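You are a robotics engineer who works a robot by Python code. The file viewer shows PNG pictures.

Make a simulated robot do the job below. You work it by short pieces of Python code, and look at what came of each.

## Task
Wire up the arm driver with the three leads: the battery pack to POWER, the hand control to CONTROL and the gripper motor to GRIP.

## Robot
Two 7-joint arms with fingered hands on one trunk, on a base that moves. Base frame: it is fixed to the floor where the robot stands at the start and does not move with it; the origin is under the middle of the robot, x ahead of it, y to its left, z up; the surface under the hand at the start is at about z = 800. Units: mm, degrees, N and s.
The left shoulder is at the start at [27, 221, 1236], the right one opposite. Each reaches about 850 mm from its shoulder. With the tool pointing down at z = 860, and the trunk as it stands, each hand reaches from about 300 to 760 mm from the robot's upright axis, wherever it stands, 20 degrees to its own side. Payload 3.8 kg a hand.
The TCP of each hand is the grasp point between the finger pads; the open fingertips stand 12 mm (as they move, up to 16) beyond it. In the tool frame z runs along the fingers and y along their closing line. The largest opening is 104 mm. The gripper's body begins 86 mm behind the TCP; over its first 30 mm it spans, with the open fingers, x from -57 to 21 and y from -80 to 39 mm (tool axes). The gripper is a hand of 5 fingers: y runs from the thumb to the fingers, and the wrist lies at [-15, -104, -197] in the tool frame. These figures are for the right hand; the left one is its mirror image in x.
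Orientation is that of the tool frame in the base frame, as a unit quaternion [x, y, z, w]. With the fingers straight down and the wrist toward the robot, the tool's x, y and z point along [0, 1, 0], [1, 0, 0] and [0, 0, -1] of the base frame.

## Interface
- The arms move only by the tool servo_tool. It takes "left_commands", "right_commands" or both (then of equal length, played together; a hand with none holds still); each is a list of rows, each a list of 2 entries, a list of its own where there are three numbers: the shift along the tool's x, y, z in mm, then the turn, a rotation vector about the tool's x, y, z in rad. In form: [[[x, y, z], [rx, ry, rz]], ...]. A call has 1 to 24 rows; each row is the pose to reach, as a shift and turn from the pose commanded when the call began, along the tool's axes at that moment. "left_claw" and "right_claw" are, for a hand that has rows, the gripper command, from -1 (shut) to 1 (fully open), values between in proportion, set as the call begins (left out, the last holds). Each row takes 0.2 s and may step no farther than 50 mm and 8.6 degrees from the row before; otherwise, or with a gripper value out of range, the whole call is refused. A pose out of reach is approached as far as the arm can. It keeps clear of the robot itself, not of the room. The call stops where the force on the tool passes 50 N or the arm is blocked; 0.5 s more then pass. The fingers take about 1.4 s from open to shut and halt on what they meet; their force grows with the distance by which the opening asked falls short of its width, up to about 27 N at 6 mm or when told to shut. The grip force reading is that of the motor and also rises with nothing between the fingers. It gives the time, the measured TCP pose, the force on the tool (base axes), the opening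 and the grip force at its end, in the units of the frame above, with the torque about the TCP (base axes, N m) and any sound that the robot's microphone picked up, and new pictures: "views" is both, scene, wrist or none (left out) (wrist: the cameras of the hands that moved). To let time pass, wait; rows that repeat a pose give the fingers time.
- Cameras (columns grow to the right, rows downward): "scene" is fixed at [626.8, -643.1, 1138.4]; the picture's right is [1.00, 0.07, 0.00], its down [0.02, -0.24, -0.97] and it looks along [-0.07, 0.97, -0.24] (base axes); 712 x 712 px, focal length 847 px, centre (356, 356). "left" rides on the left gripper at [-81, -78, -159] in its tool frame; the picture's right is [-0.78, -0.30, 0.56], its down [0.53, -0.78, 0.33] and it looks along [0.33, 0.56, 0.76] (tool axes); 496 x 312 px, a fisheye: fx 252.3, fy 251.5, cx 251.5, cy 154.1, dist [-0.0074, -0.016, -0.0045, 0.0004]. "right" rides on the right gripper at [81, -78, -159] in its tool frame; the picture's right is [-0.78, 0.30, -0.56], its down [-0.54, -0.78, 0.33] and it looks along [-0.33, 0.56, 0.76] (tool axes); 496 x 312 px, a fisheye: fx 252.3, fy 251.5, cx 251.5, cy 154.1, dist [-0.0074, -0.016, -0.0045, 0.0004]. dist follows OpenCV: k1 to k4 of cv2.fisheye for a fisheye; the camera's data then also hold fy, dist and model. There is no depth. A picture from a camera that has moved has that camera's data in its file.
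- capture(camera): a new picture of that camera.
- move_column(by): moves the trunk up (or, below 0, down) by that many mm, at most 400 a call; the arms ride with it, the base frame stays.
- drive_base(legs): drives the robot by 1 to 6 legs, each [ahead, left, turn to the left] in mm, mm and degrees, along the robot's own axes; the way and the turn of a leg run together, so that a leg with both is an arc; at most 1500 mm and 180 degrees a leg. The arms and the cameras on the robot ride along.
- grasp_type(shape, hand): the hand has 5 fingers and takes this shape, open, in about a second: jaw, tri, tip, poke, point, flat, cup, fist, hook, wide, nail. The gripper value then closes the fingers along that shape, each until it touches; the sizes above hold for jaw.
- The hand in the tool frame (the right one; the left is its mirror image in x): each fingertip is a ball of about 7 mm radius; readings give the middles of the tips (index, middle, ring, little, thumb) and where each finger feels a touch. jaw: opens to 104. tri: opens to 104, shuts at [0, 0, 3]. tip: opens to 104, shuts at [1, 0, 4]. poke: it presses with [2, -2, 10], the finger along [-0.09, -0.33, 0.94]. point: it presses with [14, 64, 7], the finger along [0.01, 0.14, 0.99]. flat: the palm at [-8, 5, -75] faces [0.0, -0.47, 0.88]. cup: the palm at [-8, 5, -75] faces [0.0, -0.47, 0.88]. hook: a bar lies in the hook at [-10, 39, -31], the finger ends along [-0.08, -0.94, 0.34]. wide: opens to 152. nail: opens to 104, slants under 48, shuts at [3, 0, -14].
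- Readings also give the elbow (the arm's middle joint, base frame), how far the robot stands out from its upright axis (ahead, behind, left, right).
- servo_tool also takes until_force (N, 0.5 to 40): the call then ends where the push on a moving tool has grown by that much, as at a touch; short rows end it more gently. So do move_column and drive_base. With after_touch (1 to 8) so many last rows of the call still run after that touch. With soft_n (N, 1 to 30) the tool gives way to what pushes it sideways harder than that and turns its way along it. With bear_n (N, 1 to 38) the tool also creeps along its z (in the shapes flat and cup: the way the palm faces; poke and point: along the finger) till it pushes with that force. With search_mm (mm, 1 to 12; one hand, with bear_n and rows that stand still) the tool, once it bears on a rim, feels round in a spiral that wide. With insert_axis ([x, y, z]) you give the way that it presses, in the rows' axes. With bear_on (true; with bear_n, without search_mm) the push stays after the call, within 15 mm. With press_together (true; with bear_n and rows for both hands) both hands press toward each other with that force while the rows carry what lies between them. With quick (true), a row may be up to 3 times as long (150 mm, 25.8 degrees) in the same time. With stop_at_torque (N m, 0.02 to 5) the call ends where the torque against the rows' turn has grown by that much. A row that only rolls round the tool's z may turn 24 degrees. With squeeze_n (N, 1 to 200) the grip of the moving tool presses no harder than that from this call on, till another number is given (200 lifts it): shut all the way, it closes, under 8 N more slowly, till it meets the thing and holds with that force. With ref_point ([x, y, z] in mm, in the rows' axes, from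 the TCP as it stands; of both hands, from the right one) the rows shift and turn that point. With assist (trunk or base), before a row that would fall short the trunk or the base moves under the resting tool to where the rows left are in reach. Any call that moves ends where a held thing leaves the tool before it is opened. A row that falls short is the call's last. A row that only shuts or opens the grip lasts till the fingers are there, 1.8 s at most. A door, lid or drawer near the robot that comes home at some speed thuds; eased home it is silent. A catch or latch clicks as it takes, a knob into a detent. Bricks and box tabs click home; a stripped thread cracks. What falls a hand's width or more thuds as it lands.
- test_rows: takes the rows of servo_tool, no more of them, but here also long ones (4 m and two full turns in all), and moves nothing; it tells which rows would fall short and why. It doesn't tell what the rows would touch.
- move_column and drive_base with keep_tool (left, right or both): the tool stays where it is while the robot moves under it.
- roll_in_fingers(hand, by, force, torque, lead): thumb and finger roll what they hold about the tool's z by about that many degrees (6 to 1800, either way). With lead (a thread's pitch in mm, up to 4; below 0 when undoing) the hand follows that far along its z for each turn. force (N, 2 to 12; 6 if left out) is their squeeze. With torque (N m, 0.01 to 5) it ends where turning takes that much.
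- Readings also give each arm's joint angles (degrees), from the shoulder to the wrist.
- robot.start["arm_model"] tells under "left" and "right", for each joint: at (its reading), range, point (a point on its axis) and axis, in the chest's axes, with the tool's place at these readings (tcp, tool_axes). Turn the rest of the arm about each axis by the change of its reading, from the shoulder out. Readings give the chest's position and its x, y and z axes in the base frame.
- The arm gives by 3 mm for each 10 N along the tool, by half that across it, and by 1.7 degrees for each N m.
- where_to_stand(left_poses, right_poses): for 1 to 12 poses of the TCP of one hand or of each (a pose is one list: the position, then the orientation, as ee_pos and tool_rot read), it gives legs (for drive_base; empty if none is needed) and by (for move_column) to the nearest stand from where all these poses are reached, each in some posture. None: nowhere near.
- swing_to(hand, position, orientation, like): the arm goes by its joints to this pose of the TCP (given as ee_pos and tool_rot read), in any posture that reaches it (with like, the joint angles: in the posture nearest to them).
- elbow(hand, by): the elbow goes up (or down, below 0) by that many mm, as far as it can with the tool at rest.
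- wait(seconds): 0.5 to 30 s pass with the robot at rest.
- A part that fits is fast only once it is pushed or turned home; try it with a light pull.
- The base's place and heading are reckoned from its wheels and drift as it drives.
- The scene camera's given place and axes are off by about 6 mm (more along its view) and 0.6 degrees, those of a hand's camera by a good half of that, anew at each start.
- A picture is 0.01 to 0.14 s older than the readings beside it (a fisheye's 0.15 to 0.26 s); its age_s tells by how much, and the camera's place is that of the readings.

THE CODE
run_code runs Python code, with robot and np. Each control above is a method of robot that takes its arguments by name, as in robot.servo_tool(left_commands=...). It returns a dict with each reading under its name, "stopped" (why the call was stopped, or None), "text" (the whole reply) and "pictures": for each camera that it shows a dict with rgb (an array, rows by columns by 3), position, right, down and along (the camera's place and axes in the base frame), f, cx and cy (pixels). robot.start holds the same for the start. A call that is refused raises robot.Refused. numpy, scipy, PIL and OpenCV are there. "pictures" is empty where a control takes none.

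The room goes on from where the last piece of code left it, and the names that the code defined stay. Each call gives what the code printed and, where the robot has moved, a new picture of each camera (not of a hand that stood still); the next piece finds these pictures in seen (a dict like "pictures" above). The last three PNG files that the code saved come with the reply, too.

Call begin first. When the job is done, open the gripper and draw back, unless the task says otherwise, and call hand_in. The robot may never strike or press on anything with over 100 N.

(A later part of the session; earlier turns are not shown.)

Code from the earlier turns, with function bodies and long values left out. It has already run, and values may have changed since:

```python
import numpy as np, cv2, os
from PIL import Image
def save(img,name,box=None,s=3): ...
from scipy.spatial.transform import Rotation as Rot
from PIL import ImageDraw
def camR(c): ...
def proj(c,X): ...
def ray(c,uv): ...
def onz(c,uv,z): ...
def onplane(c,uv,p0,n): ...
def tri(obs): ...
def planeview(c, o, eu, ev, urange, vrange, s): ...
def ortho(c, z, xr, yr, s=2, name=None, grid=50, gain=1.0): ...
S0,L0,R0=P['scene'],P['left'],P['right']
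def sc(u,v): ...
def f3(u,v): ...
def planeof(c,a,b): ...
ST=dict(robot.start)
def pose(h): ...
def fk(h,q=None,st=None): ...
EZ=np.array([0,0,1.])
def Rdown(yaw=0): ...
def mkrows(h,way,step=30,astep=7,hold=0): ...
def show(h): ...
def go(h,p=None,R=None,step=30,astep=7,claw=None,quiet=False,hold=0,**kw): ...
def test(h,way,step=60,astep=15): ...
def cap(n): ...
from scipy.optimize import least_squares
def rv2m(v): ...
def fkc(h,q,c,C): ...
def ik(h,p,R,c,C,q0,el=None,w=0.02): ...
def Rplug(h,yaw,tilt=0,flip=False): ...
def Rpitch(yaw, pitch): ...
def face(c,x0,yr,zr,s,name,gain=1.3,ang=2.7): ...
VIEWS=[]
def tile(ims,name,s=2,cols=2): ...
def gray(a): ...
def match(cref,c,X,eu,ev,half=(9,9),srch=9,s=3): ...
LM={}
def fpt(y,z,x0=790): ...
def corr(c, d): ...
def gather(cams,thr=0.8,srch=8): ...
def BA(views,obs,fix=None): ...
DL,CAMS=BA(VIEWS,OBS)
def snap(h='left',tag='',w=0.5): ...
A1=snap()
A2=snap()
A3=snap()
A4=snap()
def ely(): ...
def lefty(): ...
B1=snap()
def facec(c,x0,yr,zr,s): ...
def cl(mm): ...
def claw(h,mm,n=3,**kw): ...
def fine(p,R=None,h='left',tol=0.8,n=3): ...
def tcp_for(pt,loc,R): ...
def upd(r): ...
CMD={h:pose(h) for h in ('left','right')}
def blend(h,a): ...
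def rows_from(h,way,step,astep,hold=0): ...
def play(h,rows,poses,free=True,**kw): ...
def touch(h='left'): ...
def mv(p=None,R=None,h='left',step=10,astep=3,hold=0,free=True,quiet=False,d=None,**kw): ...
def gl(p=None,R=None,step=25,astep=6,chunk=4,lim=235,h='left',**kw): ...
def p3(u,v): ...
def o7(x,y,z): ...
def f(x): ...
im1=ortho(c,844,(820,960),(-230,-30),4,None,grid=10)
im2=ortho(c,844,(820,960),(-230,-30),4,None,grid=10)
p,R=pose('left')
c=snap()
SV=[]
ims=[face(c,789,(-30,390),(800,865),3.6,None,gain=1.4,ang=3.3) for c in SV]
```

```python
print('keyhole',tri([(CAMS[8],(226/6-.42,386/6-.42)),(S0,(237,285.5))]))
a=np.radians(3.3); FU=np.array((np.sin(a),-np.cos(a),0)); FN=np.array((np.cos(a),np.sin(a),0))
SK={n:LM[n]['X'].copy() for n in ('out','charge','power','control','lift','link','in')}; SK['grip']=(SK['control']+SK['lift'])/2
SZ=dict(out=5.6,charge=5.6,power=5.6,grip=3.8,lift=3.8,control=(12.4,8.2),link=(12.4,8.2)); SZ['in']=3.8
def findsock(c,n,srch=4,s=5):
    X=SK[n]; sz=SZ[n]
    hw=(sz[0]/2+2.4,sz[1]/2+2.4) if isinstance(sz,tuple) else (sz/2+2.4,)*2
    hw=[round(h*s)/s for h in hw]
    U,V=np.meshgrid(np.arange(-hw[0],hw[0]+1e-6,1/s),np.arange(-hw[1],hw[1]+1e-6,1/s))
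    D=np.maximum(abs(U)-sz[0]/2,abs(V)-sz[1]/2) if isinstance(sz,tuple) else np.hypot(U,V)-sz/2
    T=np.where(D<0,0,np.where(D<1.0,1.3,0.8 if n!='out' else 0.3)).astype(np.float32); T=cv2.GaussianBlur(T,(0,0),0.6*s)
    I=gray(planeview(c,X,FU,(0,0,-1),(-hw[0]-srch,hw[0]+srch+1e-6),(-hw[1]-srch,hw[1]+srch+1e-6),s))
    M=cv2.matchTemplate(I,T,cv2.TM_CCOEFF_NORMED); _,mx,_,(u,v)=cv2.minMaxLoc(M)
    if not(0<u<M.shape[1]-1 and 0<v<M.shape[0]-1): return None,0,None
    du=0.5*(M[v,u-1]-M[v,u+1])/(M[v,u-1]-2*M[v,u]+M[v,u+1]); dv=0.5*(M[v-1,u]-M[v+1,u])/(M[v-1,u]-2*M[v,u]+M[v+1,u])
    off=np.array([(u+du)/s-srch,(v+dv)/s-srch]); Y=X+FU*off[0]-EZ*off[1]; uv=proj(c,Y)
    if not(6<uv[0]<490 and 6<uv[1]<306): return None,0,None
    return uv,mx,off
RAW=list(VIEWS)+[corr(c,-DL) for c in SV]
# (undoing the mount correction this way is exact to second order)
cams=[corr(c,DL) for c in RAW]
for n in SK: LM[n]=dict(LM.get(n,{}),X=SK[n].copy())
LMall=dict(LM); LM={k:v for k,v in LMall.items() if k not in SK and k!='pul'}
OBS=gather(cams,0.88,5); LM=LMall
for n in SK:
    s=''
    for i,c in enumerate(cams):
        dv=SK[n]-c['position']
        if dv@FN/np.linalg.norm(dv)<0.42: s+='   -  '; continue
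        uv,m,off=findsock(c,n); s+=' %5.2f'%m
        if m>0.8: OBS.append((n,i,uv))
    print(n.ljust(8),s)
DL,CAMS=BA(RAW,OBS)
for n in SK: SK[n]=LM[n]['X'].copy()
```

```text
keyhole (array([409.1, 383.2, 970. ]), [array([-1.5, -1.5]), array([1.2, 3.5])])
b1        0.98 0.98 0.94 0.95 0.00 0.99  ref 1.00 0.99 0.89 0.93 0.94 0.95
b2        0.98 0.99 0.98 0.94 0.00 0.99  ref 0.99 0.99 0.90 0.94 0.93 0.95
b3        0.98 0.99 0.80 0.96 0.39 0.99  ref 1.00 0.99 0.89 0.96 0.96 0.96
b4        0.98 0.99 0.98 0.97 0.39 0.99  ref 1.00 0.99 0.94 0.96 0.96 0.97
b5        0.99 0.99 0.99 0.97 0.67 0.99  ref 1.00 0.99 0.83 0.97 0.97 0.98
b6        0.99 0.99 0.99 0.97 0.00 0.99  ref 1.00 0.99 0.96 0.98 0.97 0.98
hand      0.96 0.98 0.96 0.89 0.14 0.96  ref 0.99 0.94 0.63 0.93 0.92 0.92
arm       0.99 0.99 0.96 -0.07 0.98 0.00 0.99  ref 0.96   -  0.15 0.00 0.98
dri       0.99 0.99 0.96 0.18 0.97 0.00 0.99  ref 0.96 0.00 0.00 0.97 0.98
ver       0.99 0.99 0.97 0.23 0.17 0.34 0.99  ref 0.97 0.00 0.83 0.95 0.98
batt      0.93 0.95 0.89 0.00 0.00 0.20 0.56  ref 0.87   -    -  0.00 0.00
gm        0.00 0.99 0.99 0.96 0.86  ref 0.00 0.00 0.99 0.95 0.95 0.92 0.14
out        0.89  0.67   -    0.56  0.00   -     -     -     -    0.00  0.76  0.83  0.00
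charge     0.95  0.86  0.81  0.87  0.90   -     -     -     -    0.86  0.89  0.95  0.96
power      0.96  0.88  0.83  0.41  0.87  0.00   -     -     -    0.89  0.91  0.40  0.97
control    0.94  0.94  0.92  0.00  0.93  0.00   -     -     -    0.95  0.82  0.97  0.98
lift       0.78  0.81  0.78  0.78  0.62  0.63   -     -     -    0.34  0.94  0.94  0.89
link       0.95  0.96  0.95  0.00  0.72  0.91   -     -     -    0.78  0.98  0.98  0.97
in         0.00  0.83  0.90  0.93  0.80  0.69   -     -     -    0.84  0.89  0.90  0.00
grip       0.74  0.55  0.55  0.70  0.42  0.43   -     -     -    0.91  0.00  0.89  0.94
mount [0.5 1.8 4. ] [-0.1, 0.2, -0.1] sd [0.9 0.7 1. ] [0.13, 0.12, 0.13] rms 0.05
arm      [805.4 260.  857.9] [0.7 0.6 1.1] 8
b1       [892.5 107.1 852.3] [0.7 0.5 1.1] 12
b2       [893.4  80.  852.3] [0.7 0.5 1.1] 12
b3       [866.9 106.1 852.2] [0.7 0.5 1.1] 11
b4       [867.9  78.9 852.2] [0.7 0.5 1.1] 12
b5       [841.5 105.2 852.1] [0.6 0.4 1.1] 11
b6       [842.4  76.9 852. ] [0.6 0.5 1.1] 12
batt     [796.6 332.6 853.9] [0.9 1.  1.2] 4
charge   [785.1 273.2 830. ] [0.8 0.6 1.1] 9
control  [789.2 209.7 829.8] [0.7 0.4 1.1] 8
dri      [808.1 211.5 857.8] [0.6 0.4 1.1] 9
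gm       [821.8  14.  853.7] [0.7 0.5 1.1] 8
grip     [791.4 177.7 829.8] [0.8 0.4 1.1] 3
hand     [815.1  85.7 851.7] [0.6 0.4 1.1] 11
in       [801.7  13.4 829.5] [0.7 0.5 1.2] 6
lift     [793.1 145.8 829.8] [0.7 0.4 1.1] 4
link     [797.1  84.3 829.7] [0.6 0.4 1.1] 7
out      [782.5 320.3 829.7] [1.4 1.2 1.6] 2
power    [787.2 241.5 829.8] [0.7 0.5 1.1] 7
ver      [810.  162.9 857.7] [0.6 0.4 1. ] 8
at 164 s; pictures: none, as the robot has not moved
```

```python
def boxpts(L,W,H): return np.array([[sx*L/2,sy*W/2,sz*H/2] for sx in (-1,1) for sy in (-1,1) for sz in (-1,1)])
def cylpts(x0,x1,r,n=12): return np.array([[x,r*np.cos(t),r*np.sin(t)] for x in (x0,x1) for t in np.arange(n)*2*np.pi/n])
def softmask(rgb,col):
    a=rgb.astype(np.float32); R,G,B=a[...,0],a[...,1],a[...,2]; S=R+G+B+1
    if col=='y': m=(0.185-B/S)/(0.185-0.085)
    if col=='r': m=(R/S-0.47)/(0.66-0.47)
    if col=='g': m=(B/S-0.215)/(0.325-0.215)
    return np.clip(m,0,1)
def sdf_poly(P,U,V):
    h=cv2.convexHull(P.astype(np.float32),returnPoints=False)[:,0]; P=P[h]; ctr=P.mean(0); D=np.full(U.shape,-1e9)
    for i in range(len(P)):
        e=P[(i+1)%len(P)]-P[i]; n=np.array([e[1],-e[0]]); n/=np.linalg.norm(n)+1e-9
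        if n@(ctr-P[i])>0: n=-n
        D=np.maximum(D,(U-P[i][0])*n[0]+(V-P[i][1])*n[1])
    return D
def fit_table(views,col,x,y,yaw,dims,z0=802.,freedims=False):
    data=[]
    for c in views:
        m=softmask(c['rgb'],col); R=Rot.from_euler('z',yaw,degrees=True)
        P_=proj(c,R.apply(boxpts(dims[0]+8,dims[1]+9,dims[2]+4))+[x,y,z0+dims[2]/2])
        u0,v0=np.maximum(P_.min(0).astype(int),0); u1,v1=np.minimum(P_.max(0).astype(int)+1,[m.shape[1],m.shape[0]])
        U,V=np.meshgrid(np.arange(u0,u1),np.arange(v0,v1)); w=sdf_poly(P_,U,V)<0
        if col=='g':
            w&=sdf_poly(proj(c,R.apply(boxpts(20,dims[1]+2,dims[2])+[dims[0]/2+8.5,0,0])+[x,y,z0+dims[2]/2]),U,V)>0
        data.append((c,U[w],V[w],m[v0:v1,u0:u1][w]))
    def f(p):
        d=p[3:6] if freedims else dims; z=p[6] if freedims else z0; R=Rot.from_euler('z',p[2],degrees=True); o=np.array([p[0],p[1],z+d[2]/2]); e=[]
        for c,U,V,m in data:
            D=np.minimum(sdf_poly(proj(c,R.apply(boxpts(*d))+o),U,V),sdf_poly(proj(c,R.apply(cylpts(-d[0]/2-8,-d[0]/2,3.3))+o),U,V))
            e.append(1/(1+np.exp(np.clip(D/0.55,-30,30)))-m)
        return np.concatenate(e)
    s=least_squares(f,[x,y,yaw]+(list(dims)+[z0] if freedims else []),diff_step=None,x_scale=1.0,loss='soft_l1',f_scale=0.3)
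    return s.x,np.sqrt((s.fun**2).mean())
for uv in ((A1,[678,-58,812]),(A1,[628,35,812]),(A1,[583,10,812]),(A1,[650,-30,802])):
    u,v=proj(uv[0],uv[1]).astype(int); a_=uv[0]['rgb'][v,u].astype(float); print(a_,np.round(a_/a_.sum(),3).tolist())
print(fit_table([A1,A2,B1,CAMS[4]],'y',677,-58,-85,(28,14,12),freedims=True))
print(fit_table([A3,A4,CAMS[6]],'y',648,247,93,(28,14,12),freedims=True))
print(fit_table([A1,CAMS[3],CAMS[4],CAMS[5]],'r',627,35,-82,(28,14,12),freedims=True))
print(fit_table([A1,A2,CAMS[4],A4],'g',582,11,-82,(28,16,12),freedims=True))
```

```text
[150.  99.  26.] [0.545, 0.36, 0.095]
[112.  29.  25.] [0.675, 0.175, 0.151]
[103.  91.  87.] [0.367, 0.324, 0.31]
[115.  81.  55.] [0.458, 0.323, 0.219]
(array([678.8, -57.1, -82.9,  28.1,  11.8,   7.9, 800.5]), np.float64(0.18741399421844607))
(array([650.2, 246.9,  95.8,  27.3,  10.2,  10.4, 798.9]), np.float64(0.10526438876656755))
(array([626.3,  34.2, -81. ,  26.8,  11.5,   9.4, 804.9]), np.float64(0.16689364065862325))
(array([581.8, -65.1, -89.2, 177.2,  16.1,  11.7, 802.8]), np.float64(0.17363633172515955))
at 164 s; pictures: none, as the robot has not moved
```

```python
SS=[cap('scene') for i in range(4)]
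S1=dict(SS[0]); S1['rgb']=np.mean([s['rgb'] for s in SS],0).astype(np.uint8)
save(S1['rgb'],'a.png',(335,510,505,625),8)
# landmark matches between the scene camera and the hand camera's top views
obs=[]
for nm in ('b1','b2','b3','b4','b5','b6','hand','arm','dri','ver','gm','batt'):
    l=LM[nm]; cr=CAMS[l['ref']]
    uv,m=match(cr,S1,l['X']+0,l['eu'],l['ev'],l['half'],18 if nm[0]!='b' or nm=='batt' else 12)
    print(nm,m,None if uv is None else uv-proj(S1,l['X']))
im=Image.fromarray(np.clip(S1['rgb']*1.4,0,255).astype(np.uint8)).crop((520,370,712,590)).resize((192*5,220*5),Image.BICUBIC); d=ImageDraw.Draw(im)
for n in LM:
    u,v=(proj(S1,LM[n]['X'])-[520,370]+.5)*5; d.ellipse([u-3,v-3,u+3,v+3],outline=(255,0,255))
im.save('b.png')
```

```text
b1 0.8880108594894409 [-1.6 -4.1]
b2 0.5864440202713013 [-15.6  -4.5]
b3 0.9546366930007935 [-1.1 -4.4]
b4 0.9708706736564636 [-1.  -4.5]
b5 0.9485447406768799 [-0.7 -4.6]
b6 0.9702737927436829 [-0.9 -4.8]
hand 0.662583589553833 [-0.4 -5. ]
arm 0 None
dri 0.914359986782074 [-0.5 -4.8]
ver 0.9136671423912048 [-0.4 -4.8]
gm 0.7654846906661987 [-0.4 -5. ]
batt 0 None
at 167 s; pictures: a.png, b.png
```

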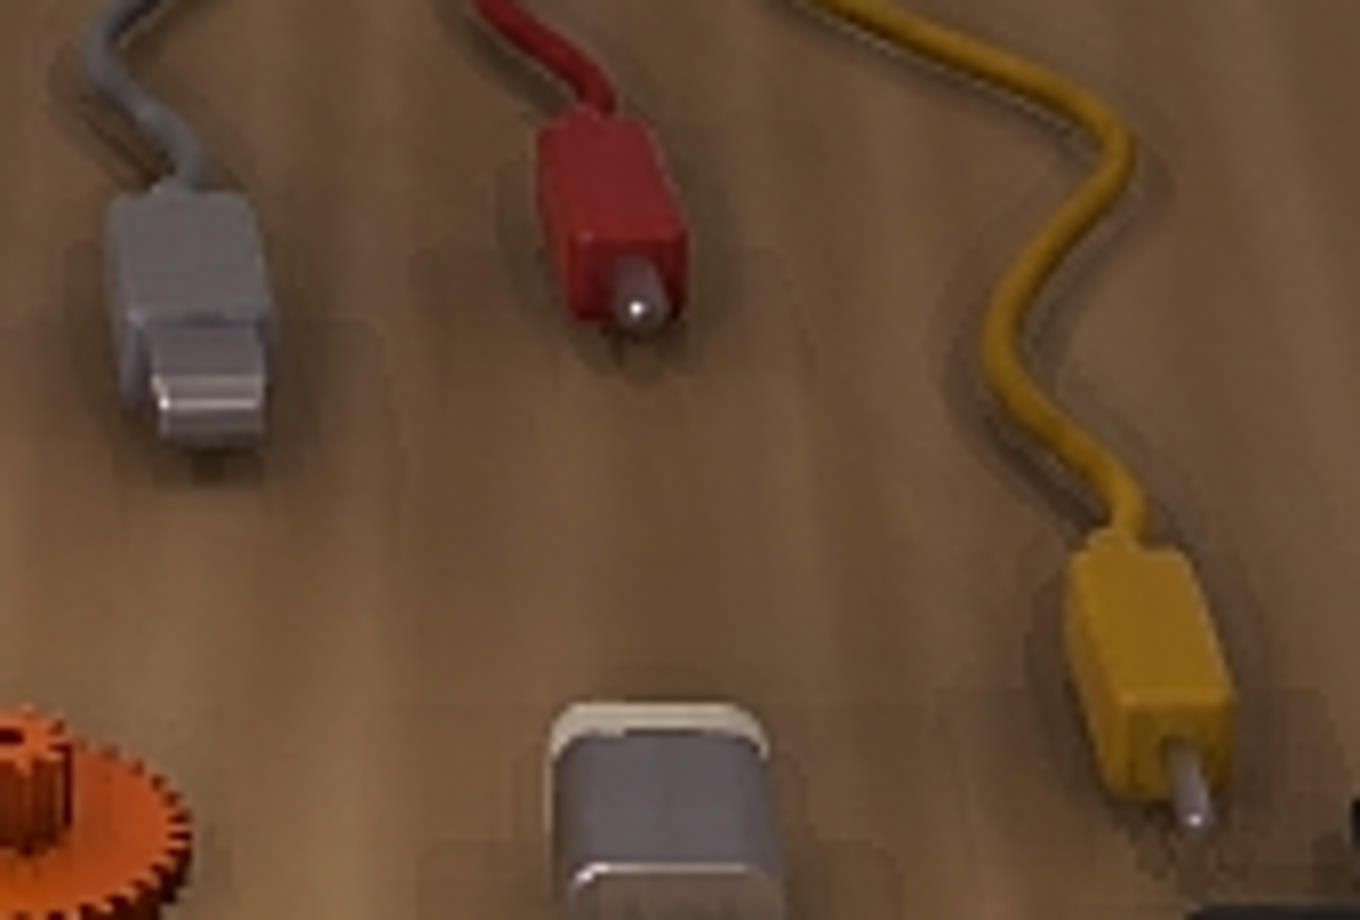

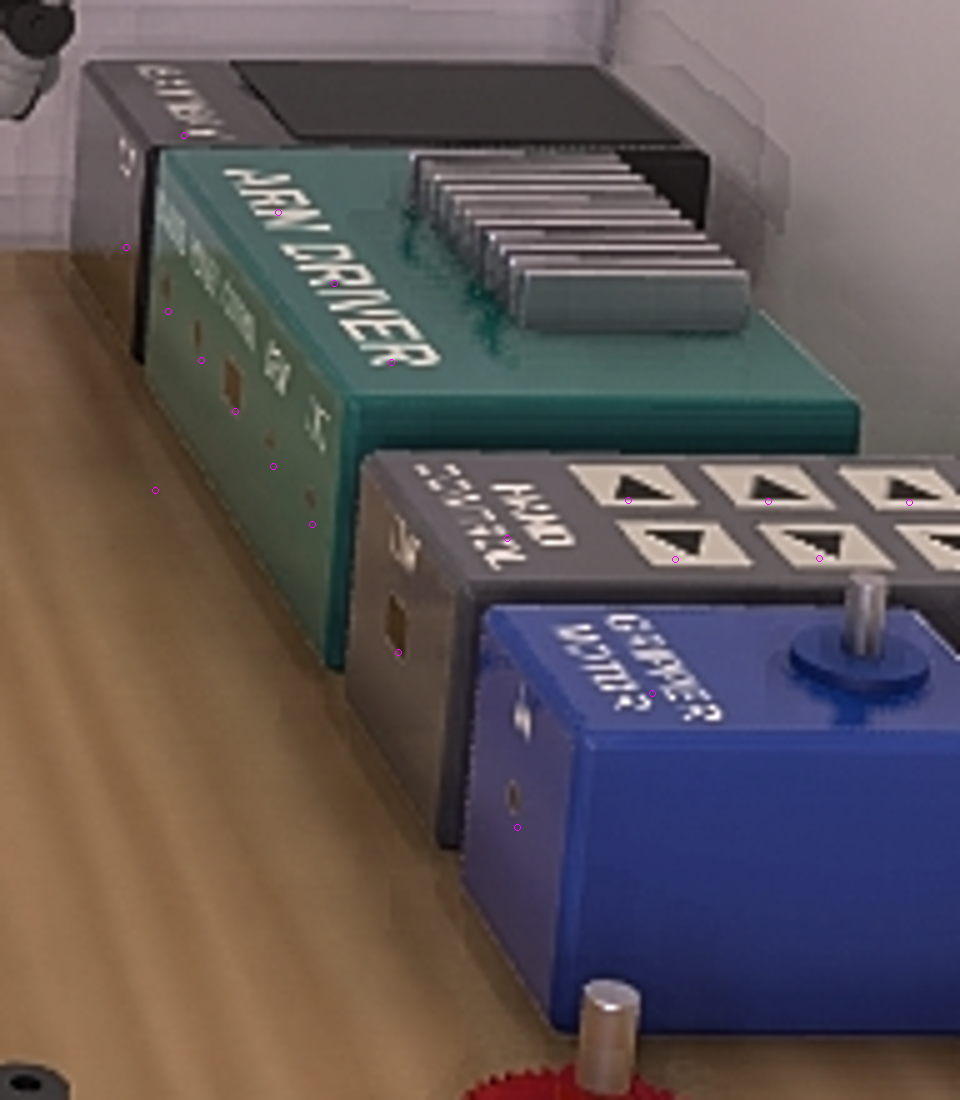

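```python
sobs=[]
for n,uv in dict(charge=(166,286),power=(198,334),control=(233,385),grip=(270,439),lift=(310,497),link=(396,625)).items():
    sobs.append((SK[n],np.array(uv)/5-.5+[520,370]))
sobs.append((SK['in'],np.array((514,798))/5-.5+[520,370]))
for nm in ('b1','b3','b4','b5','b6','dri','ver','gm'):
    l=LM[nm]; uv,m=match(CAMS[l['ref']],S1,l['X'],l['eu'],l['ev'],l['half'],12 if nm[0]=='b' else 18); sobs.append((l['X'],uv))
def f(d):
    c=corr(S1,d); return np.concatenate([(proj(c,X)-uv)/0.3 for X,uv in sobs]+[d[:3]/6,d[3:]/0.01])
s=least_squares(f,np.zeros(6),x_scale=[1,1,1,.001,.001,.001]); DS=s.x; print(DS[:3],np.degrees(DS[3:]).round(2).tolist(),(s.fun[:-6]*0.3).round(1).tolist())
def scene(n=2):
    ss=[cap('scene') for i in range(n)]; c=dict(ss[0]); c['rgb']=np.mean([s['rgb'] for s in ss],0).astype(np.uint8); return corr(c,DS)
S1c=corr(S1,DS)
A1,A2,A3,A4=A1,A2,A3,A4
print('red tip',onplane(S1c,(637/8-.5+335,312/8-.5+510),[0,10.5,0],[0,1,0]),'yellow tip',onplane(S1c,(1195/8-.5+335,820/8-.5+510),[0,-85,0],[0,1,0]))
print('keyhole',tri([(CAMS[8],(226/6-.42,386/6-.42)),(S1c,(237,285.5))]))
claw('left',30)
gl((660,225,880),Rplug('left',95,25,True),chunk=3,lim=215)
gl((649,243,835),Rplug('left',95,25,True),chunk=3,lim=215)
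c=snap(); C1=c
ortho(c,813,(600,700),(190,300),7,'a.png',grid=10,gain=1.2); save(c['rgb'],'b.png',(180,100,400,300),5)
```

```text
[-7.4  0.  -4.4] [-0.46, 0.34, -0.62] [-0.1, -0.0, 0.1, 0.0, -0.0, -0.0, 0.1, 0.1, -0.1, 0.2, -0.0, 0.0, 0.0, 0.1, 0.2, -0.0, -0.0, -0.1, -0.1, -0.0, -0.0, -0.1, 0.1, 0.1, 0.1, -0.1, 0.0, -0.1, -0.1, -0.1]
red tip [629.5  10.5 805.6] yellow tip [680.7 -85.  805.3]
keyhole (array([402.4, 395.3, 962.8]), [array([0.2, 0.2]), array([-0.1, -0.4])])
claw 30 open 29.8 gf 0.1 tips [[0.4, 22.0, 3.8], [8.6, -4.6, -46.8], [24.3, -6.3, -56.0], [35.6, -7.9, -62.0], [0.4, -23.3, 2.2]] []
left p [661.5 225.1 879.8] elb [ 230.6  135.7 1052.7] q [ -7.7  16.4   5.4 104.5  -8.3 -61.3   0.8] F [-0.3 -0.7 -0.2] open 29.8 gf 0.0
   err [ 1.5  0.1 -0.2] 0.16 leftmost 261 touch None
left p [649.3 244.2 834.5] elb [ 223.8  133.7 1051.7] q [ -9.6  16.7   6.4  97.8  -8.4 -52.8   1.9] F [-0.5 -0.9  0.6] open 29.8 gf 0.1
   err [ 0.3  1.2 -0.5] 0.35 leftmost 279 touch None
at 174 s; pictures: scene, left, a.png, b.png
```

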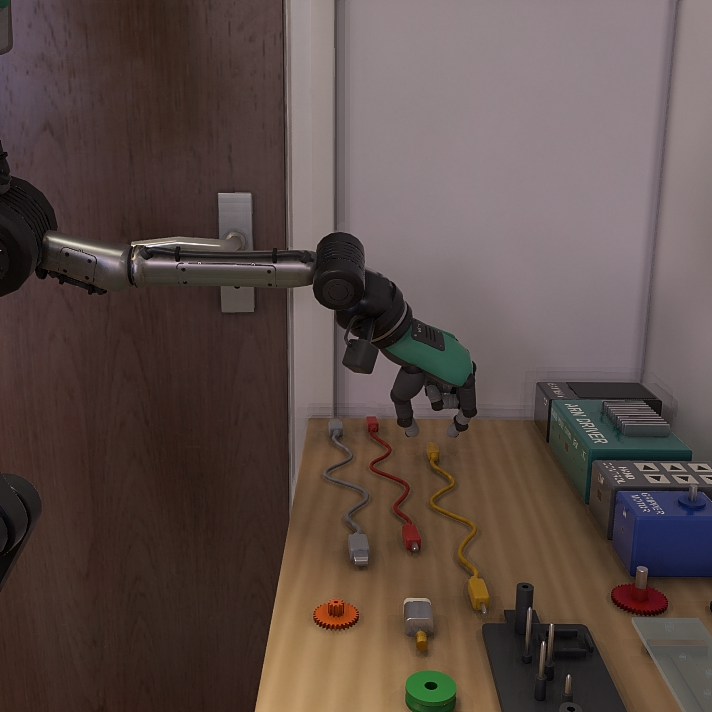

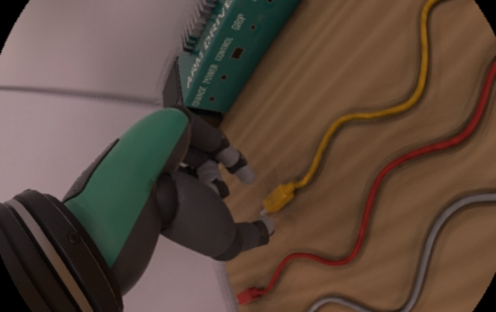

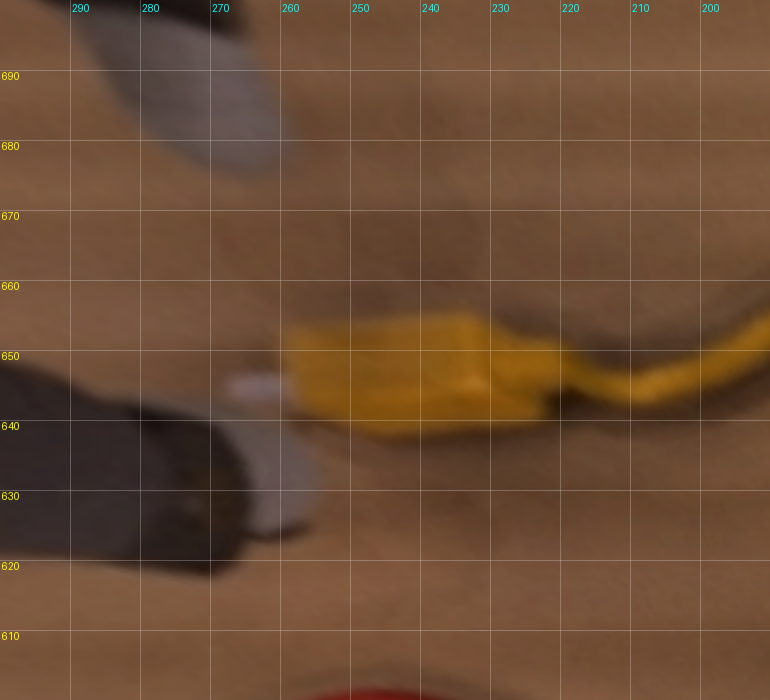

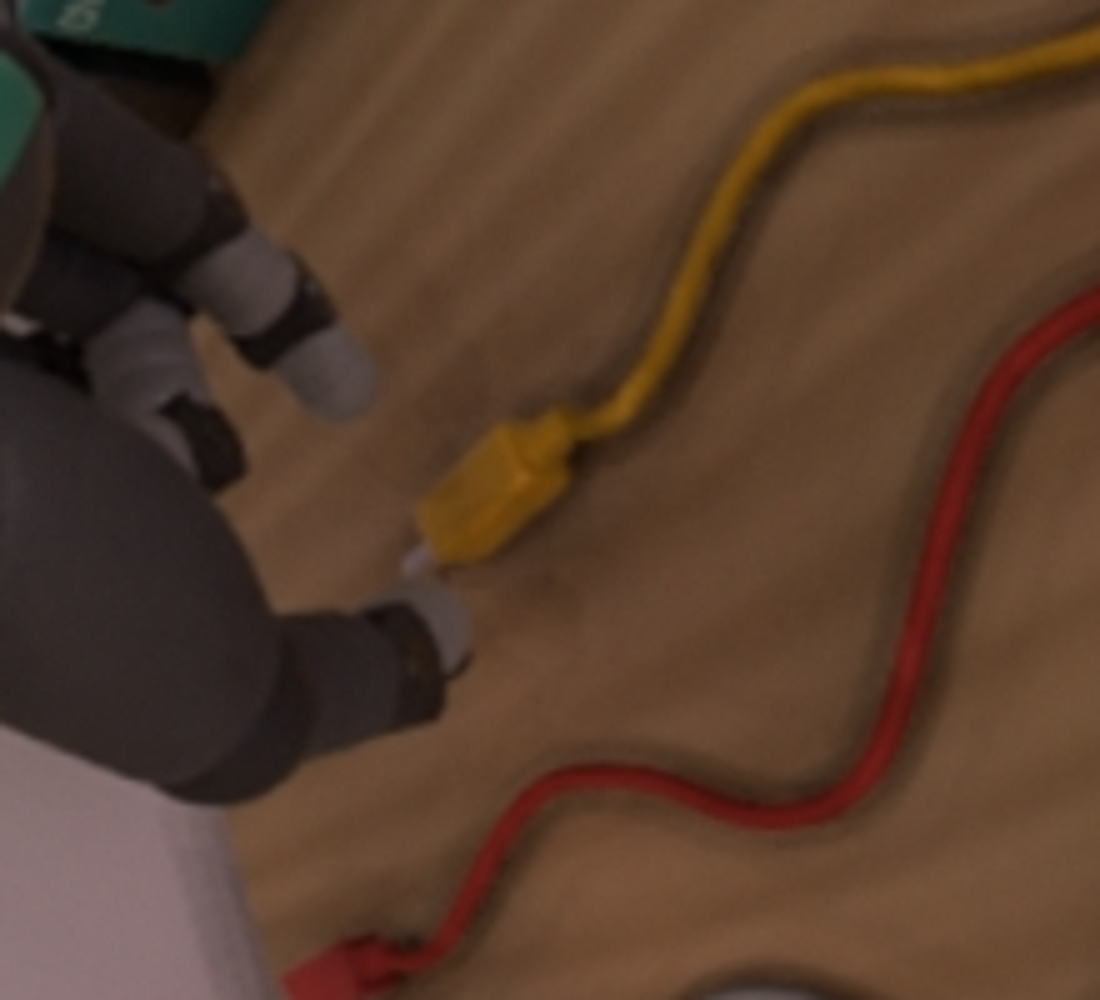

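```python
Rg=Rplug('left',95,25,True)
TL=np.array([0.4,-0.5,3.0])
claw('left',23)
mv(tcp_for((650,245.5,818),TL,Rg),Rg,step=5,hold=1)
r=mv(tcp_for((650,245.5,803),TL,Rg),Rg,step=1.5,until_force=2)
p,R=pose('left'); print('tips',p+R.apply(np.array(ST['left_fingertips'])[[0,4]]))
r=mv(d=(0,0,0.7),hold=2)
r=claw('left',None,n=4,squeeze_n=15)
c=snap(); s=scene(); print(ST['left_mean force'])
def crop(c,X,half,s,gain=1.3):
    u,v=proj(c,X); u=int(round(u)); v=int(round(v))
    im=Image.fromarray(np.clip(c['rgb']*gain,0,255).astype(np.uint8)).crop((u-half,v-half,u+half,v+half)).resize((2*half*s,2*half*s),Image.BICUBIC)
    im.info['o']=(u-half,v-half,s); return im
tile([crop(c,pose('left')[0],48,8),crop(s,pose('left')[0],48,8)],'a.png',1)
```

```text
claw 23 open 21.4 gf 0.0 tips [[-0.2, 17.8, 3.2], [8.6, -4.6, -46.8], [24.9, -6.7, -55.1], [37.2, -8.2, -61.6], [0.1, -19.5, 3.1]] []
mv -> [652.  244.1 821.5] err [1.4 0.2 1. ] 0.4 F [ 0.1 -0.2  0.1] el 131.5 op 22.4 touch None
STOPPED: stopped in row 8 (left hand): the force on the tool changed by as much as was asked; the commanded pose now lies on the row's line, as far along as the tool got
mv -> [650.3 243.2 813.3] err [-0.3 -0.7  7.8] 0.4 F [ 0.2 -0.2 -0.1] el 131.4 op 23.4 touch [None, None, None, None, [-3.9, -23.1, 12.6]]
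tips [[667.9 245.9 810.3]
 [630.4 242.9 811. ]]
mv -> [650.6 243.7 813.5] err [ 0.3  0.5 -0.5] 0.2 F [-0.3  0.1 -0. ] el 130.3 op 23.4 touch None
claw None open 9.7 gf 15.3 tips [[-1.2, 11.8, 3.2], [9.2, -3.3, -57.2], [24.8, -6.6, -63.5], [35.4, -6.8, -69.0], [0.2, -9.8, 3.1]] [('left_touch', [[-1.5, 6.6, 3.4], None, None, None, [-0.2, -5.4, 2.7]])]
[0.16, -0.46, -0.06]
at 182 s; pictures: scene, left, a.png
```

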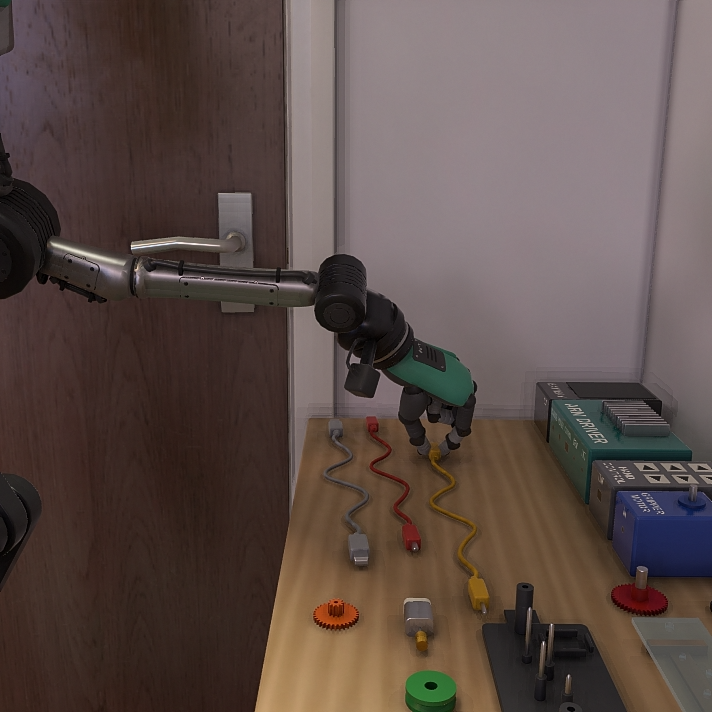

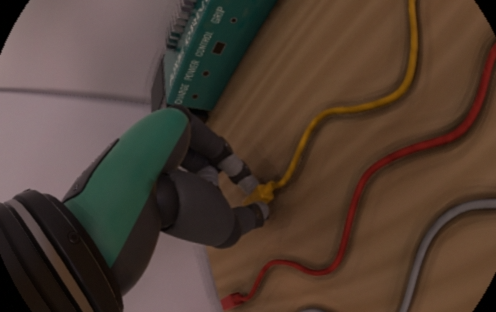

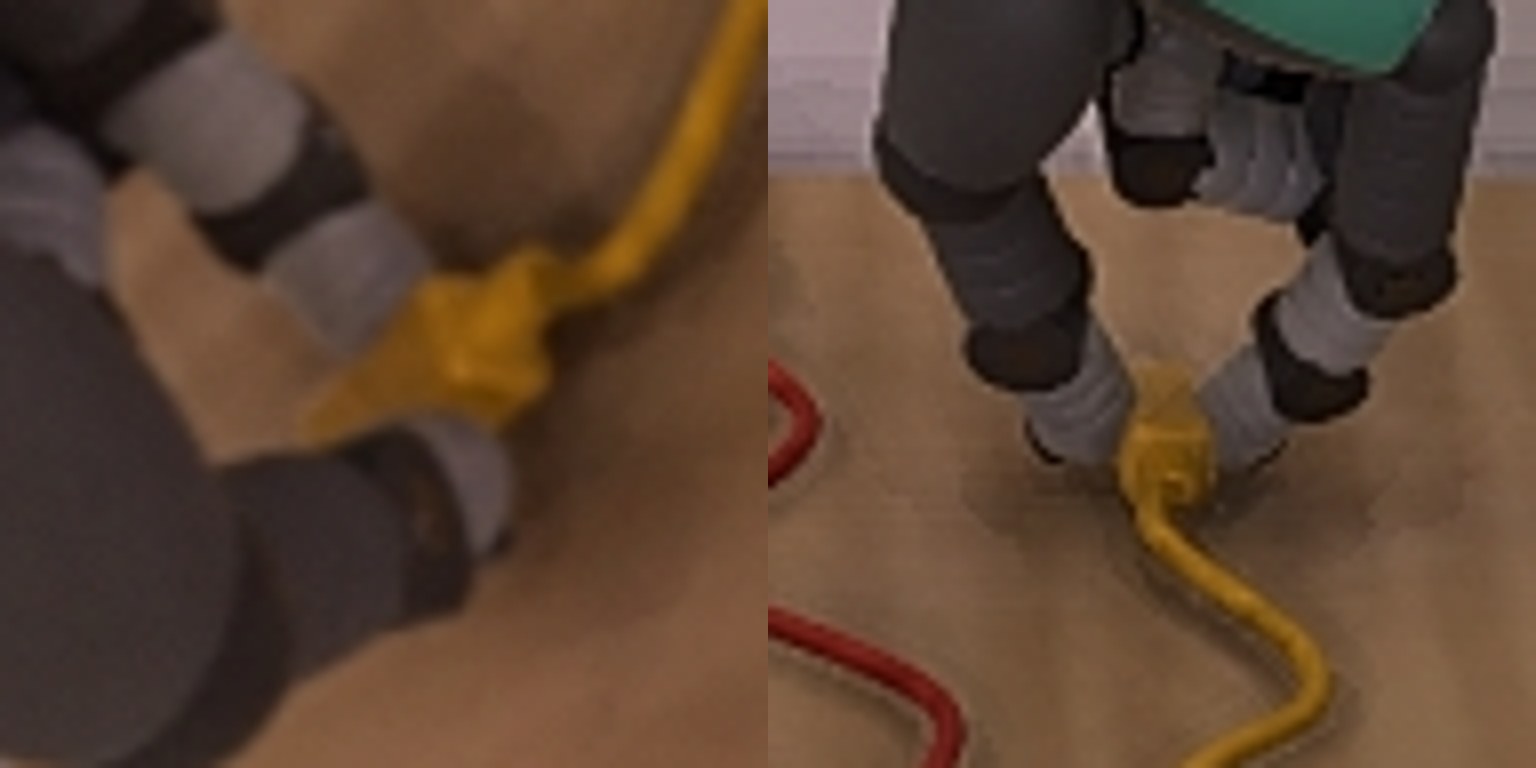

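```python
mv(d=(0,-5,25),step=5,hold=2)
c=snap(); s=scene(); ims=[crop(c,pose('left')[0],48,6),crop(s,pose('left')[0],48,6)]
gl((700,190,845),Rplug('left',50,25,True),step=12,astep=5,chunk=3,lim=215)
c=snap(); s=scene(); ims+=[crop(c,pose('left')[0],48,6),crop(s,pose('left')[0],48,6)]
gl((740,165,845),Rplug('left',10,25,True),step=12,astep=5,chunk=3,lim=215)
c=snap(); s=scene(); ims+=[crop(c,pose('left')[0],48,6),crop(s,pose('left')[0],48,6)]
tile([ims[i] for i in (0,2,4,1,3,5)],'a.png',1,3)
```

```text
mv -> [651.3 240.  838.5] err [ 0.9  1.7 -0.4] 0.2 F [-0.1 -0.  -0.1] el 134.2 op 9.7 touch [[-1.5, 7.7, 3.0], None, None, None, [-0.2, -4.3, 2.5]]
   elbow lowered 234.8 -> 179.5
left p [701.2 189.5 846.1] elb [ 248.5  190.1 1074.8] q [ -5.   29.2   0.9  92.   40.  -44.  -53.2] F [ 0.2  0.6 -0.1] open 9.8 gf 15.2
   err [ 1.2 -0.5  1.1] 0.22 leftmost 252 touch [[-1.1, 6.9, 2.7], None, None, None, [-0.5, -4.4, 3.3]]
left p [740.4 164.8 844.5] elb [ 336.4  210.2 1110.6] q [  15.5   35.3  -10.7   67.6   78.4  -59.8 -107.9] F [0.2 0.5 0.6] open 9.8 gf 15.1
   err [ 0.4 -0.2 -0.5] 0.25 leftmost 316 touch [[-1.6, 7.6, 2.9], None, None, None, [-0.4, -5.5, 3.0]]
at 193 s; pictures: scene, left, a.png
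```

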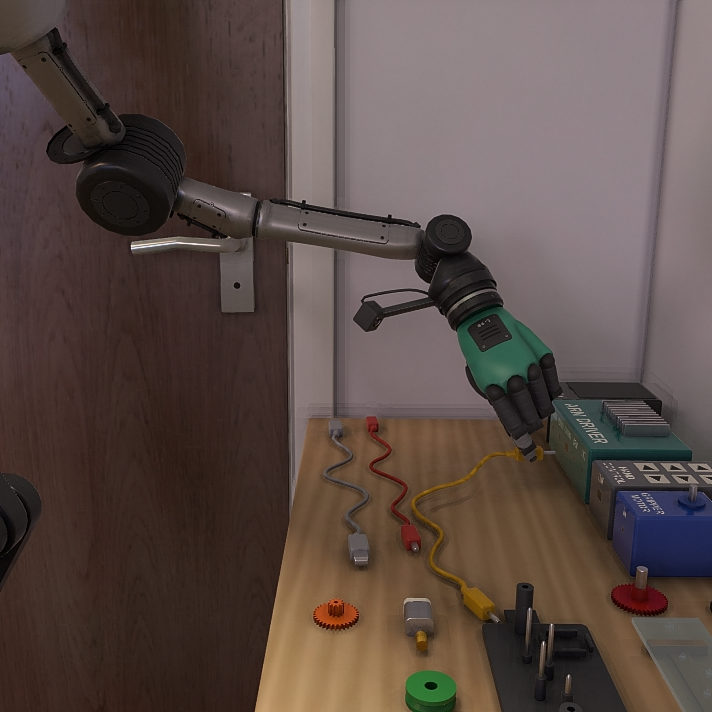

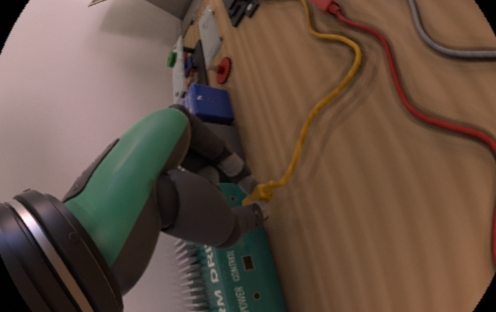

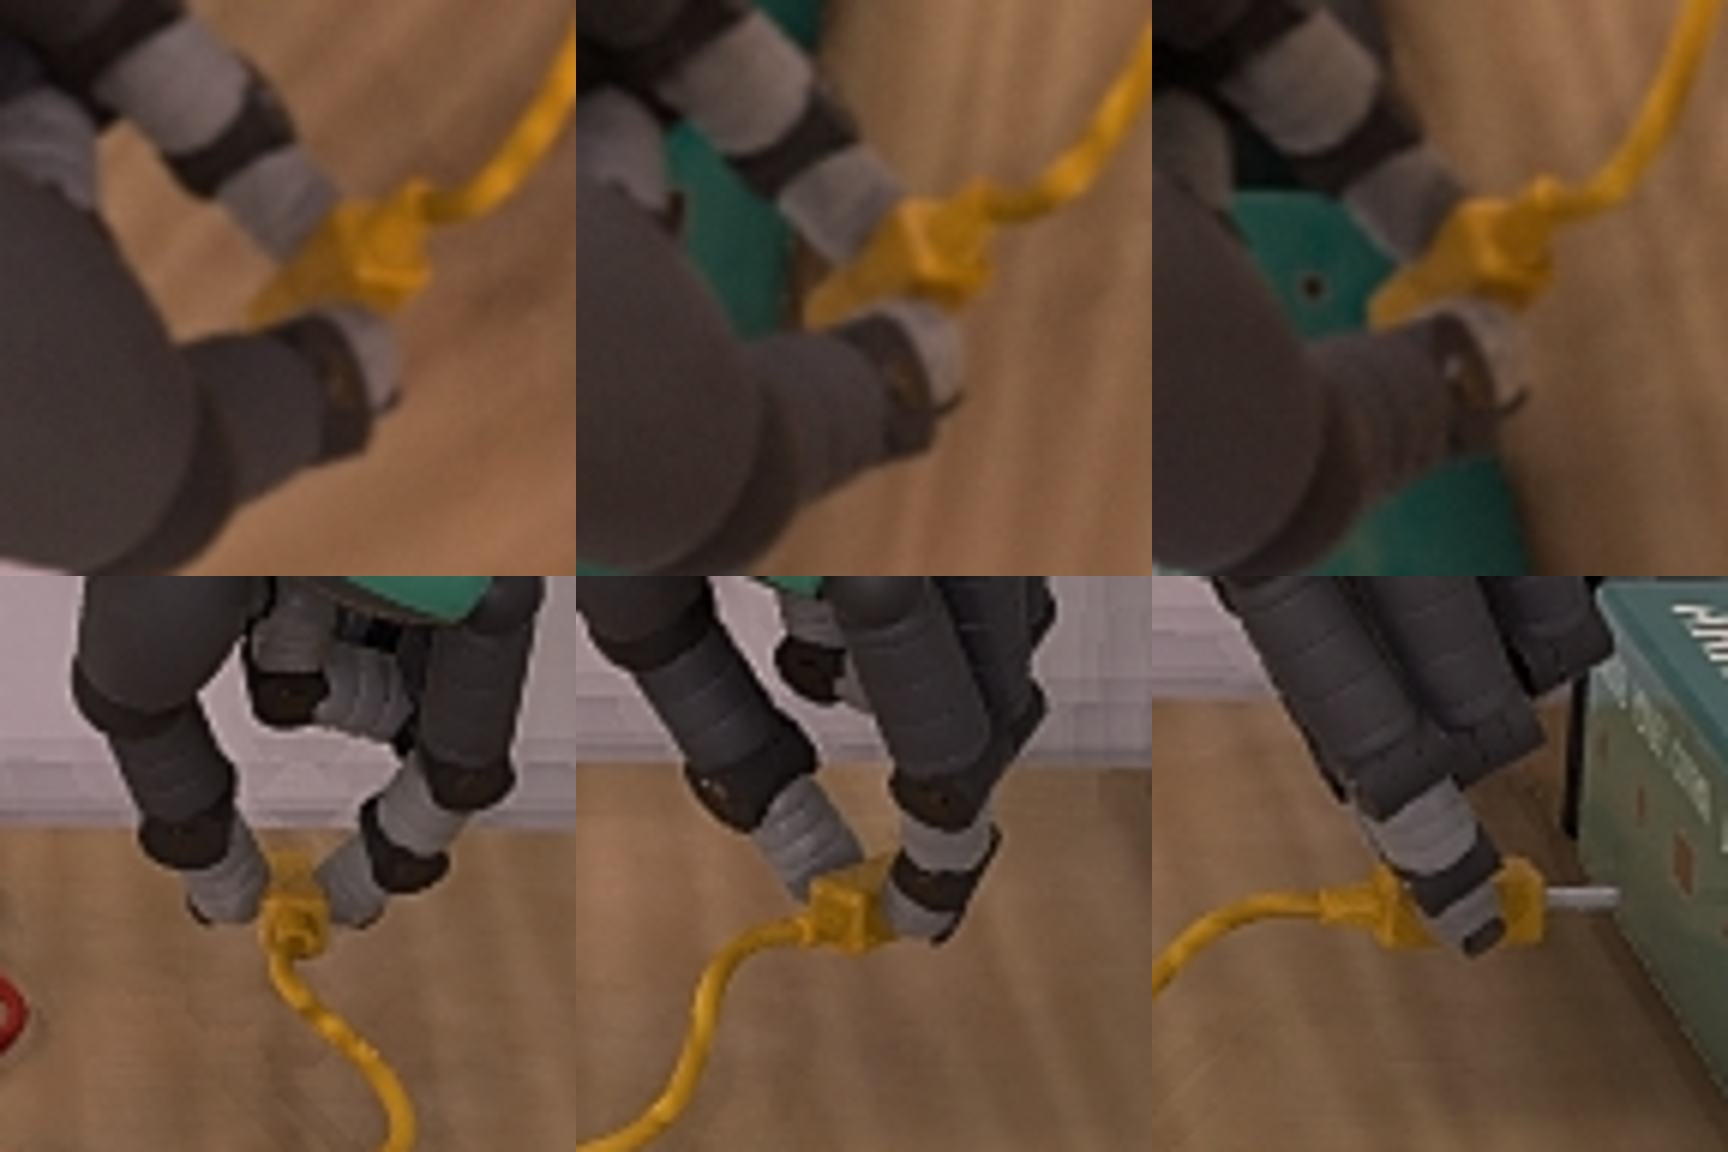

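```python
Rg=Rplug('left',15,25,True)
mv((735,160,822),Rg,step=6,astep=2)
r=mv((735,160,809),Rg,step=1.5,until_force=2)
claw('left',14); claw('left',26)
s=scene()
mv(d=(0,0,40),step=8)
gl((690,150,900),Rdown(0),chunk=3,lim=215)
c=snap(); ortho(c,805,(500,820),(-140,380),2.8,'a.png',grid=20,gain=1.2)
save(s['rgb'],'b.png',(330,380,650,650),4)
```

```text
mv -> [734.  158.6 820.8] err [-1.  -1.4 -1.2] 0.3 F [ 0.3 -0.5 -0.3] el 204.3 op 9.8 touch [[-0.9, 7.3, 3.4], None, None, None, [-0.1, -4.5, 3.5]]
STOPPED: stopped in row 9 (left hand): the force on the tool changed by as much as was asked; the commanded pose now lies on the row's line, as far along as the tool got
mv -> [736.7 159.8 815.1] err [ 1.7 -0.2  6.1] 0.2 F [1.6 0.  6. ] el 200.6 op 9.3 touch [[-10.1, 6.2, 4.5], None, None, None, [-1.6, -5.3, 3.5]]
claw 14 open 14.8 gf 0.0 tips [[-4.1, 11.8, 3.7], [8.4, -2.5, -58.9], [26.3, -3.8, -65.1], [36.6, -5.6, -70.2], [0.2, -14.8, 2.2]] []
claw 26 open 28.6 gf 0.0 tips [[-1.4, 19.8, 3.7], [7.7, -4.1, -48.0], [24.4, -6.1, -56.0], [36.0, -8.0, -62.0], [-0.2, -22.0, 2.6]] []
mv -> [734.3 161.5 852.8] err [-2.4  1.7 -2.3] 0.2 F [1.  0.1 0.2] el 215.5 op 28.6 touch None
   elbow lowered 219.0 -> 144.9
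left p [690.1 149.8 899.6] elb [ 263.7  115.8 1047.7] q [ -1.7  12.3  10.8 103.8  17.8 -66.9  -7.9] F [ 1.4 -1.   0.6] open 28.6 gf 0.0
   err [ 0.1 -0.2 -0.4] 0.18 leftmost 212 touch None
at 207 s; pictures: scene, left, a.png, b.png
```

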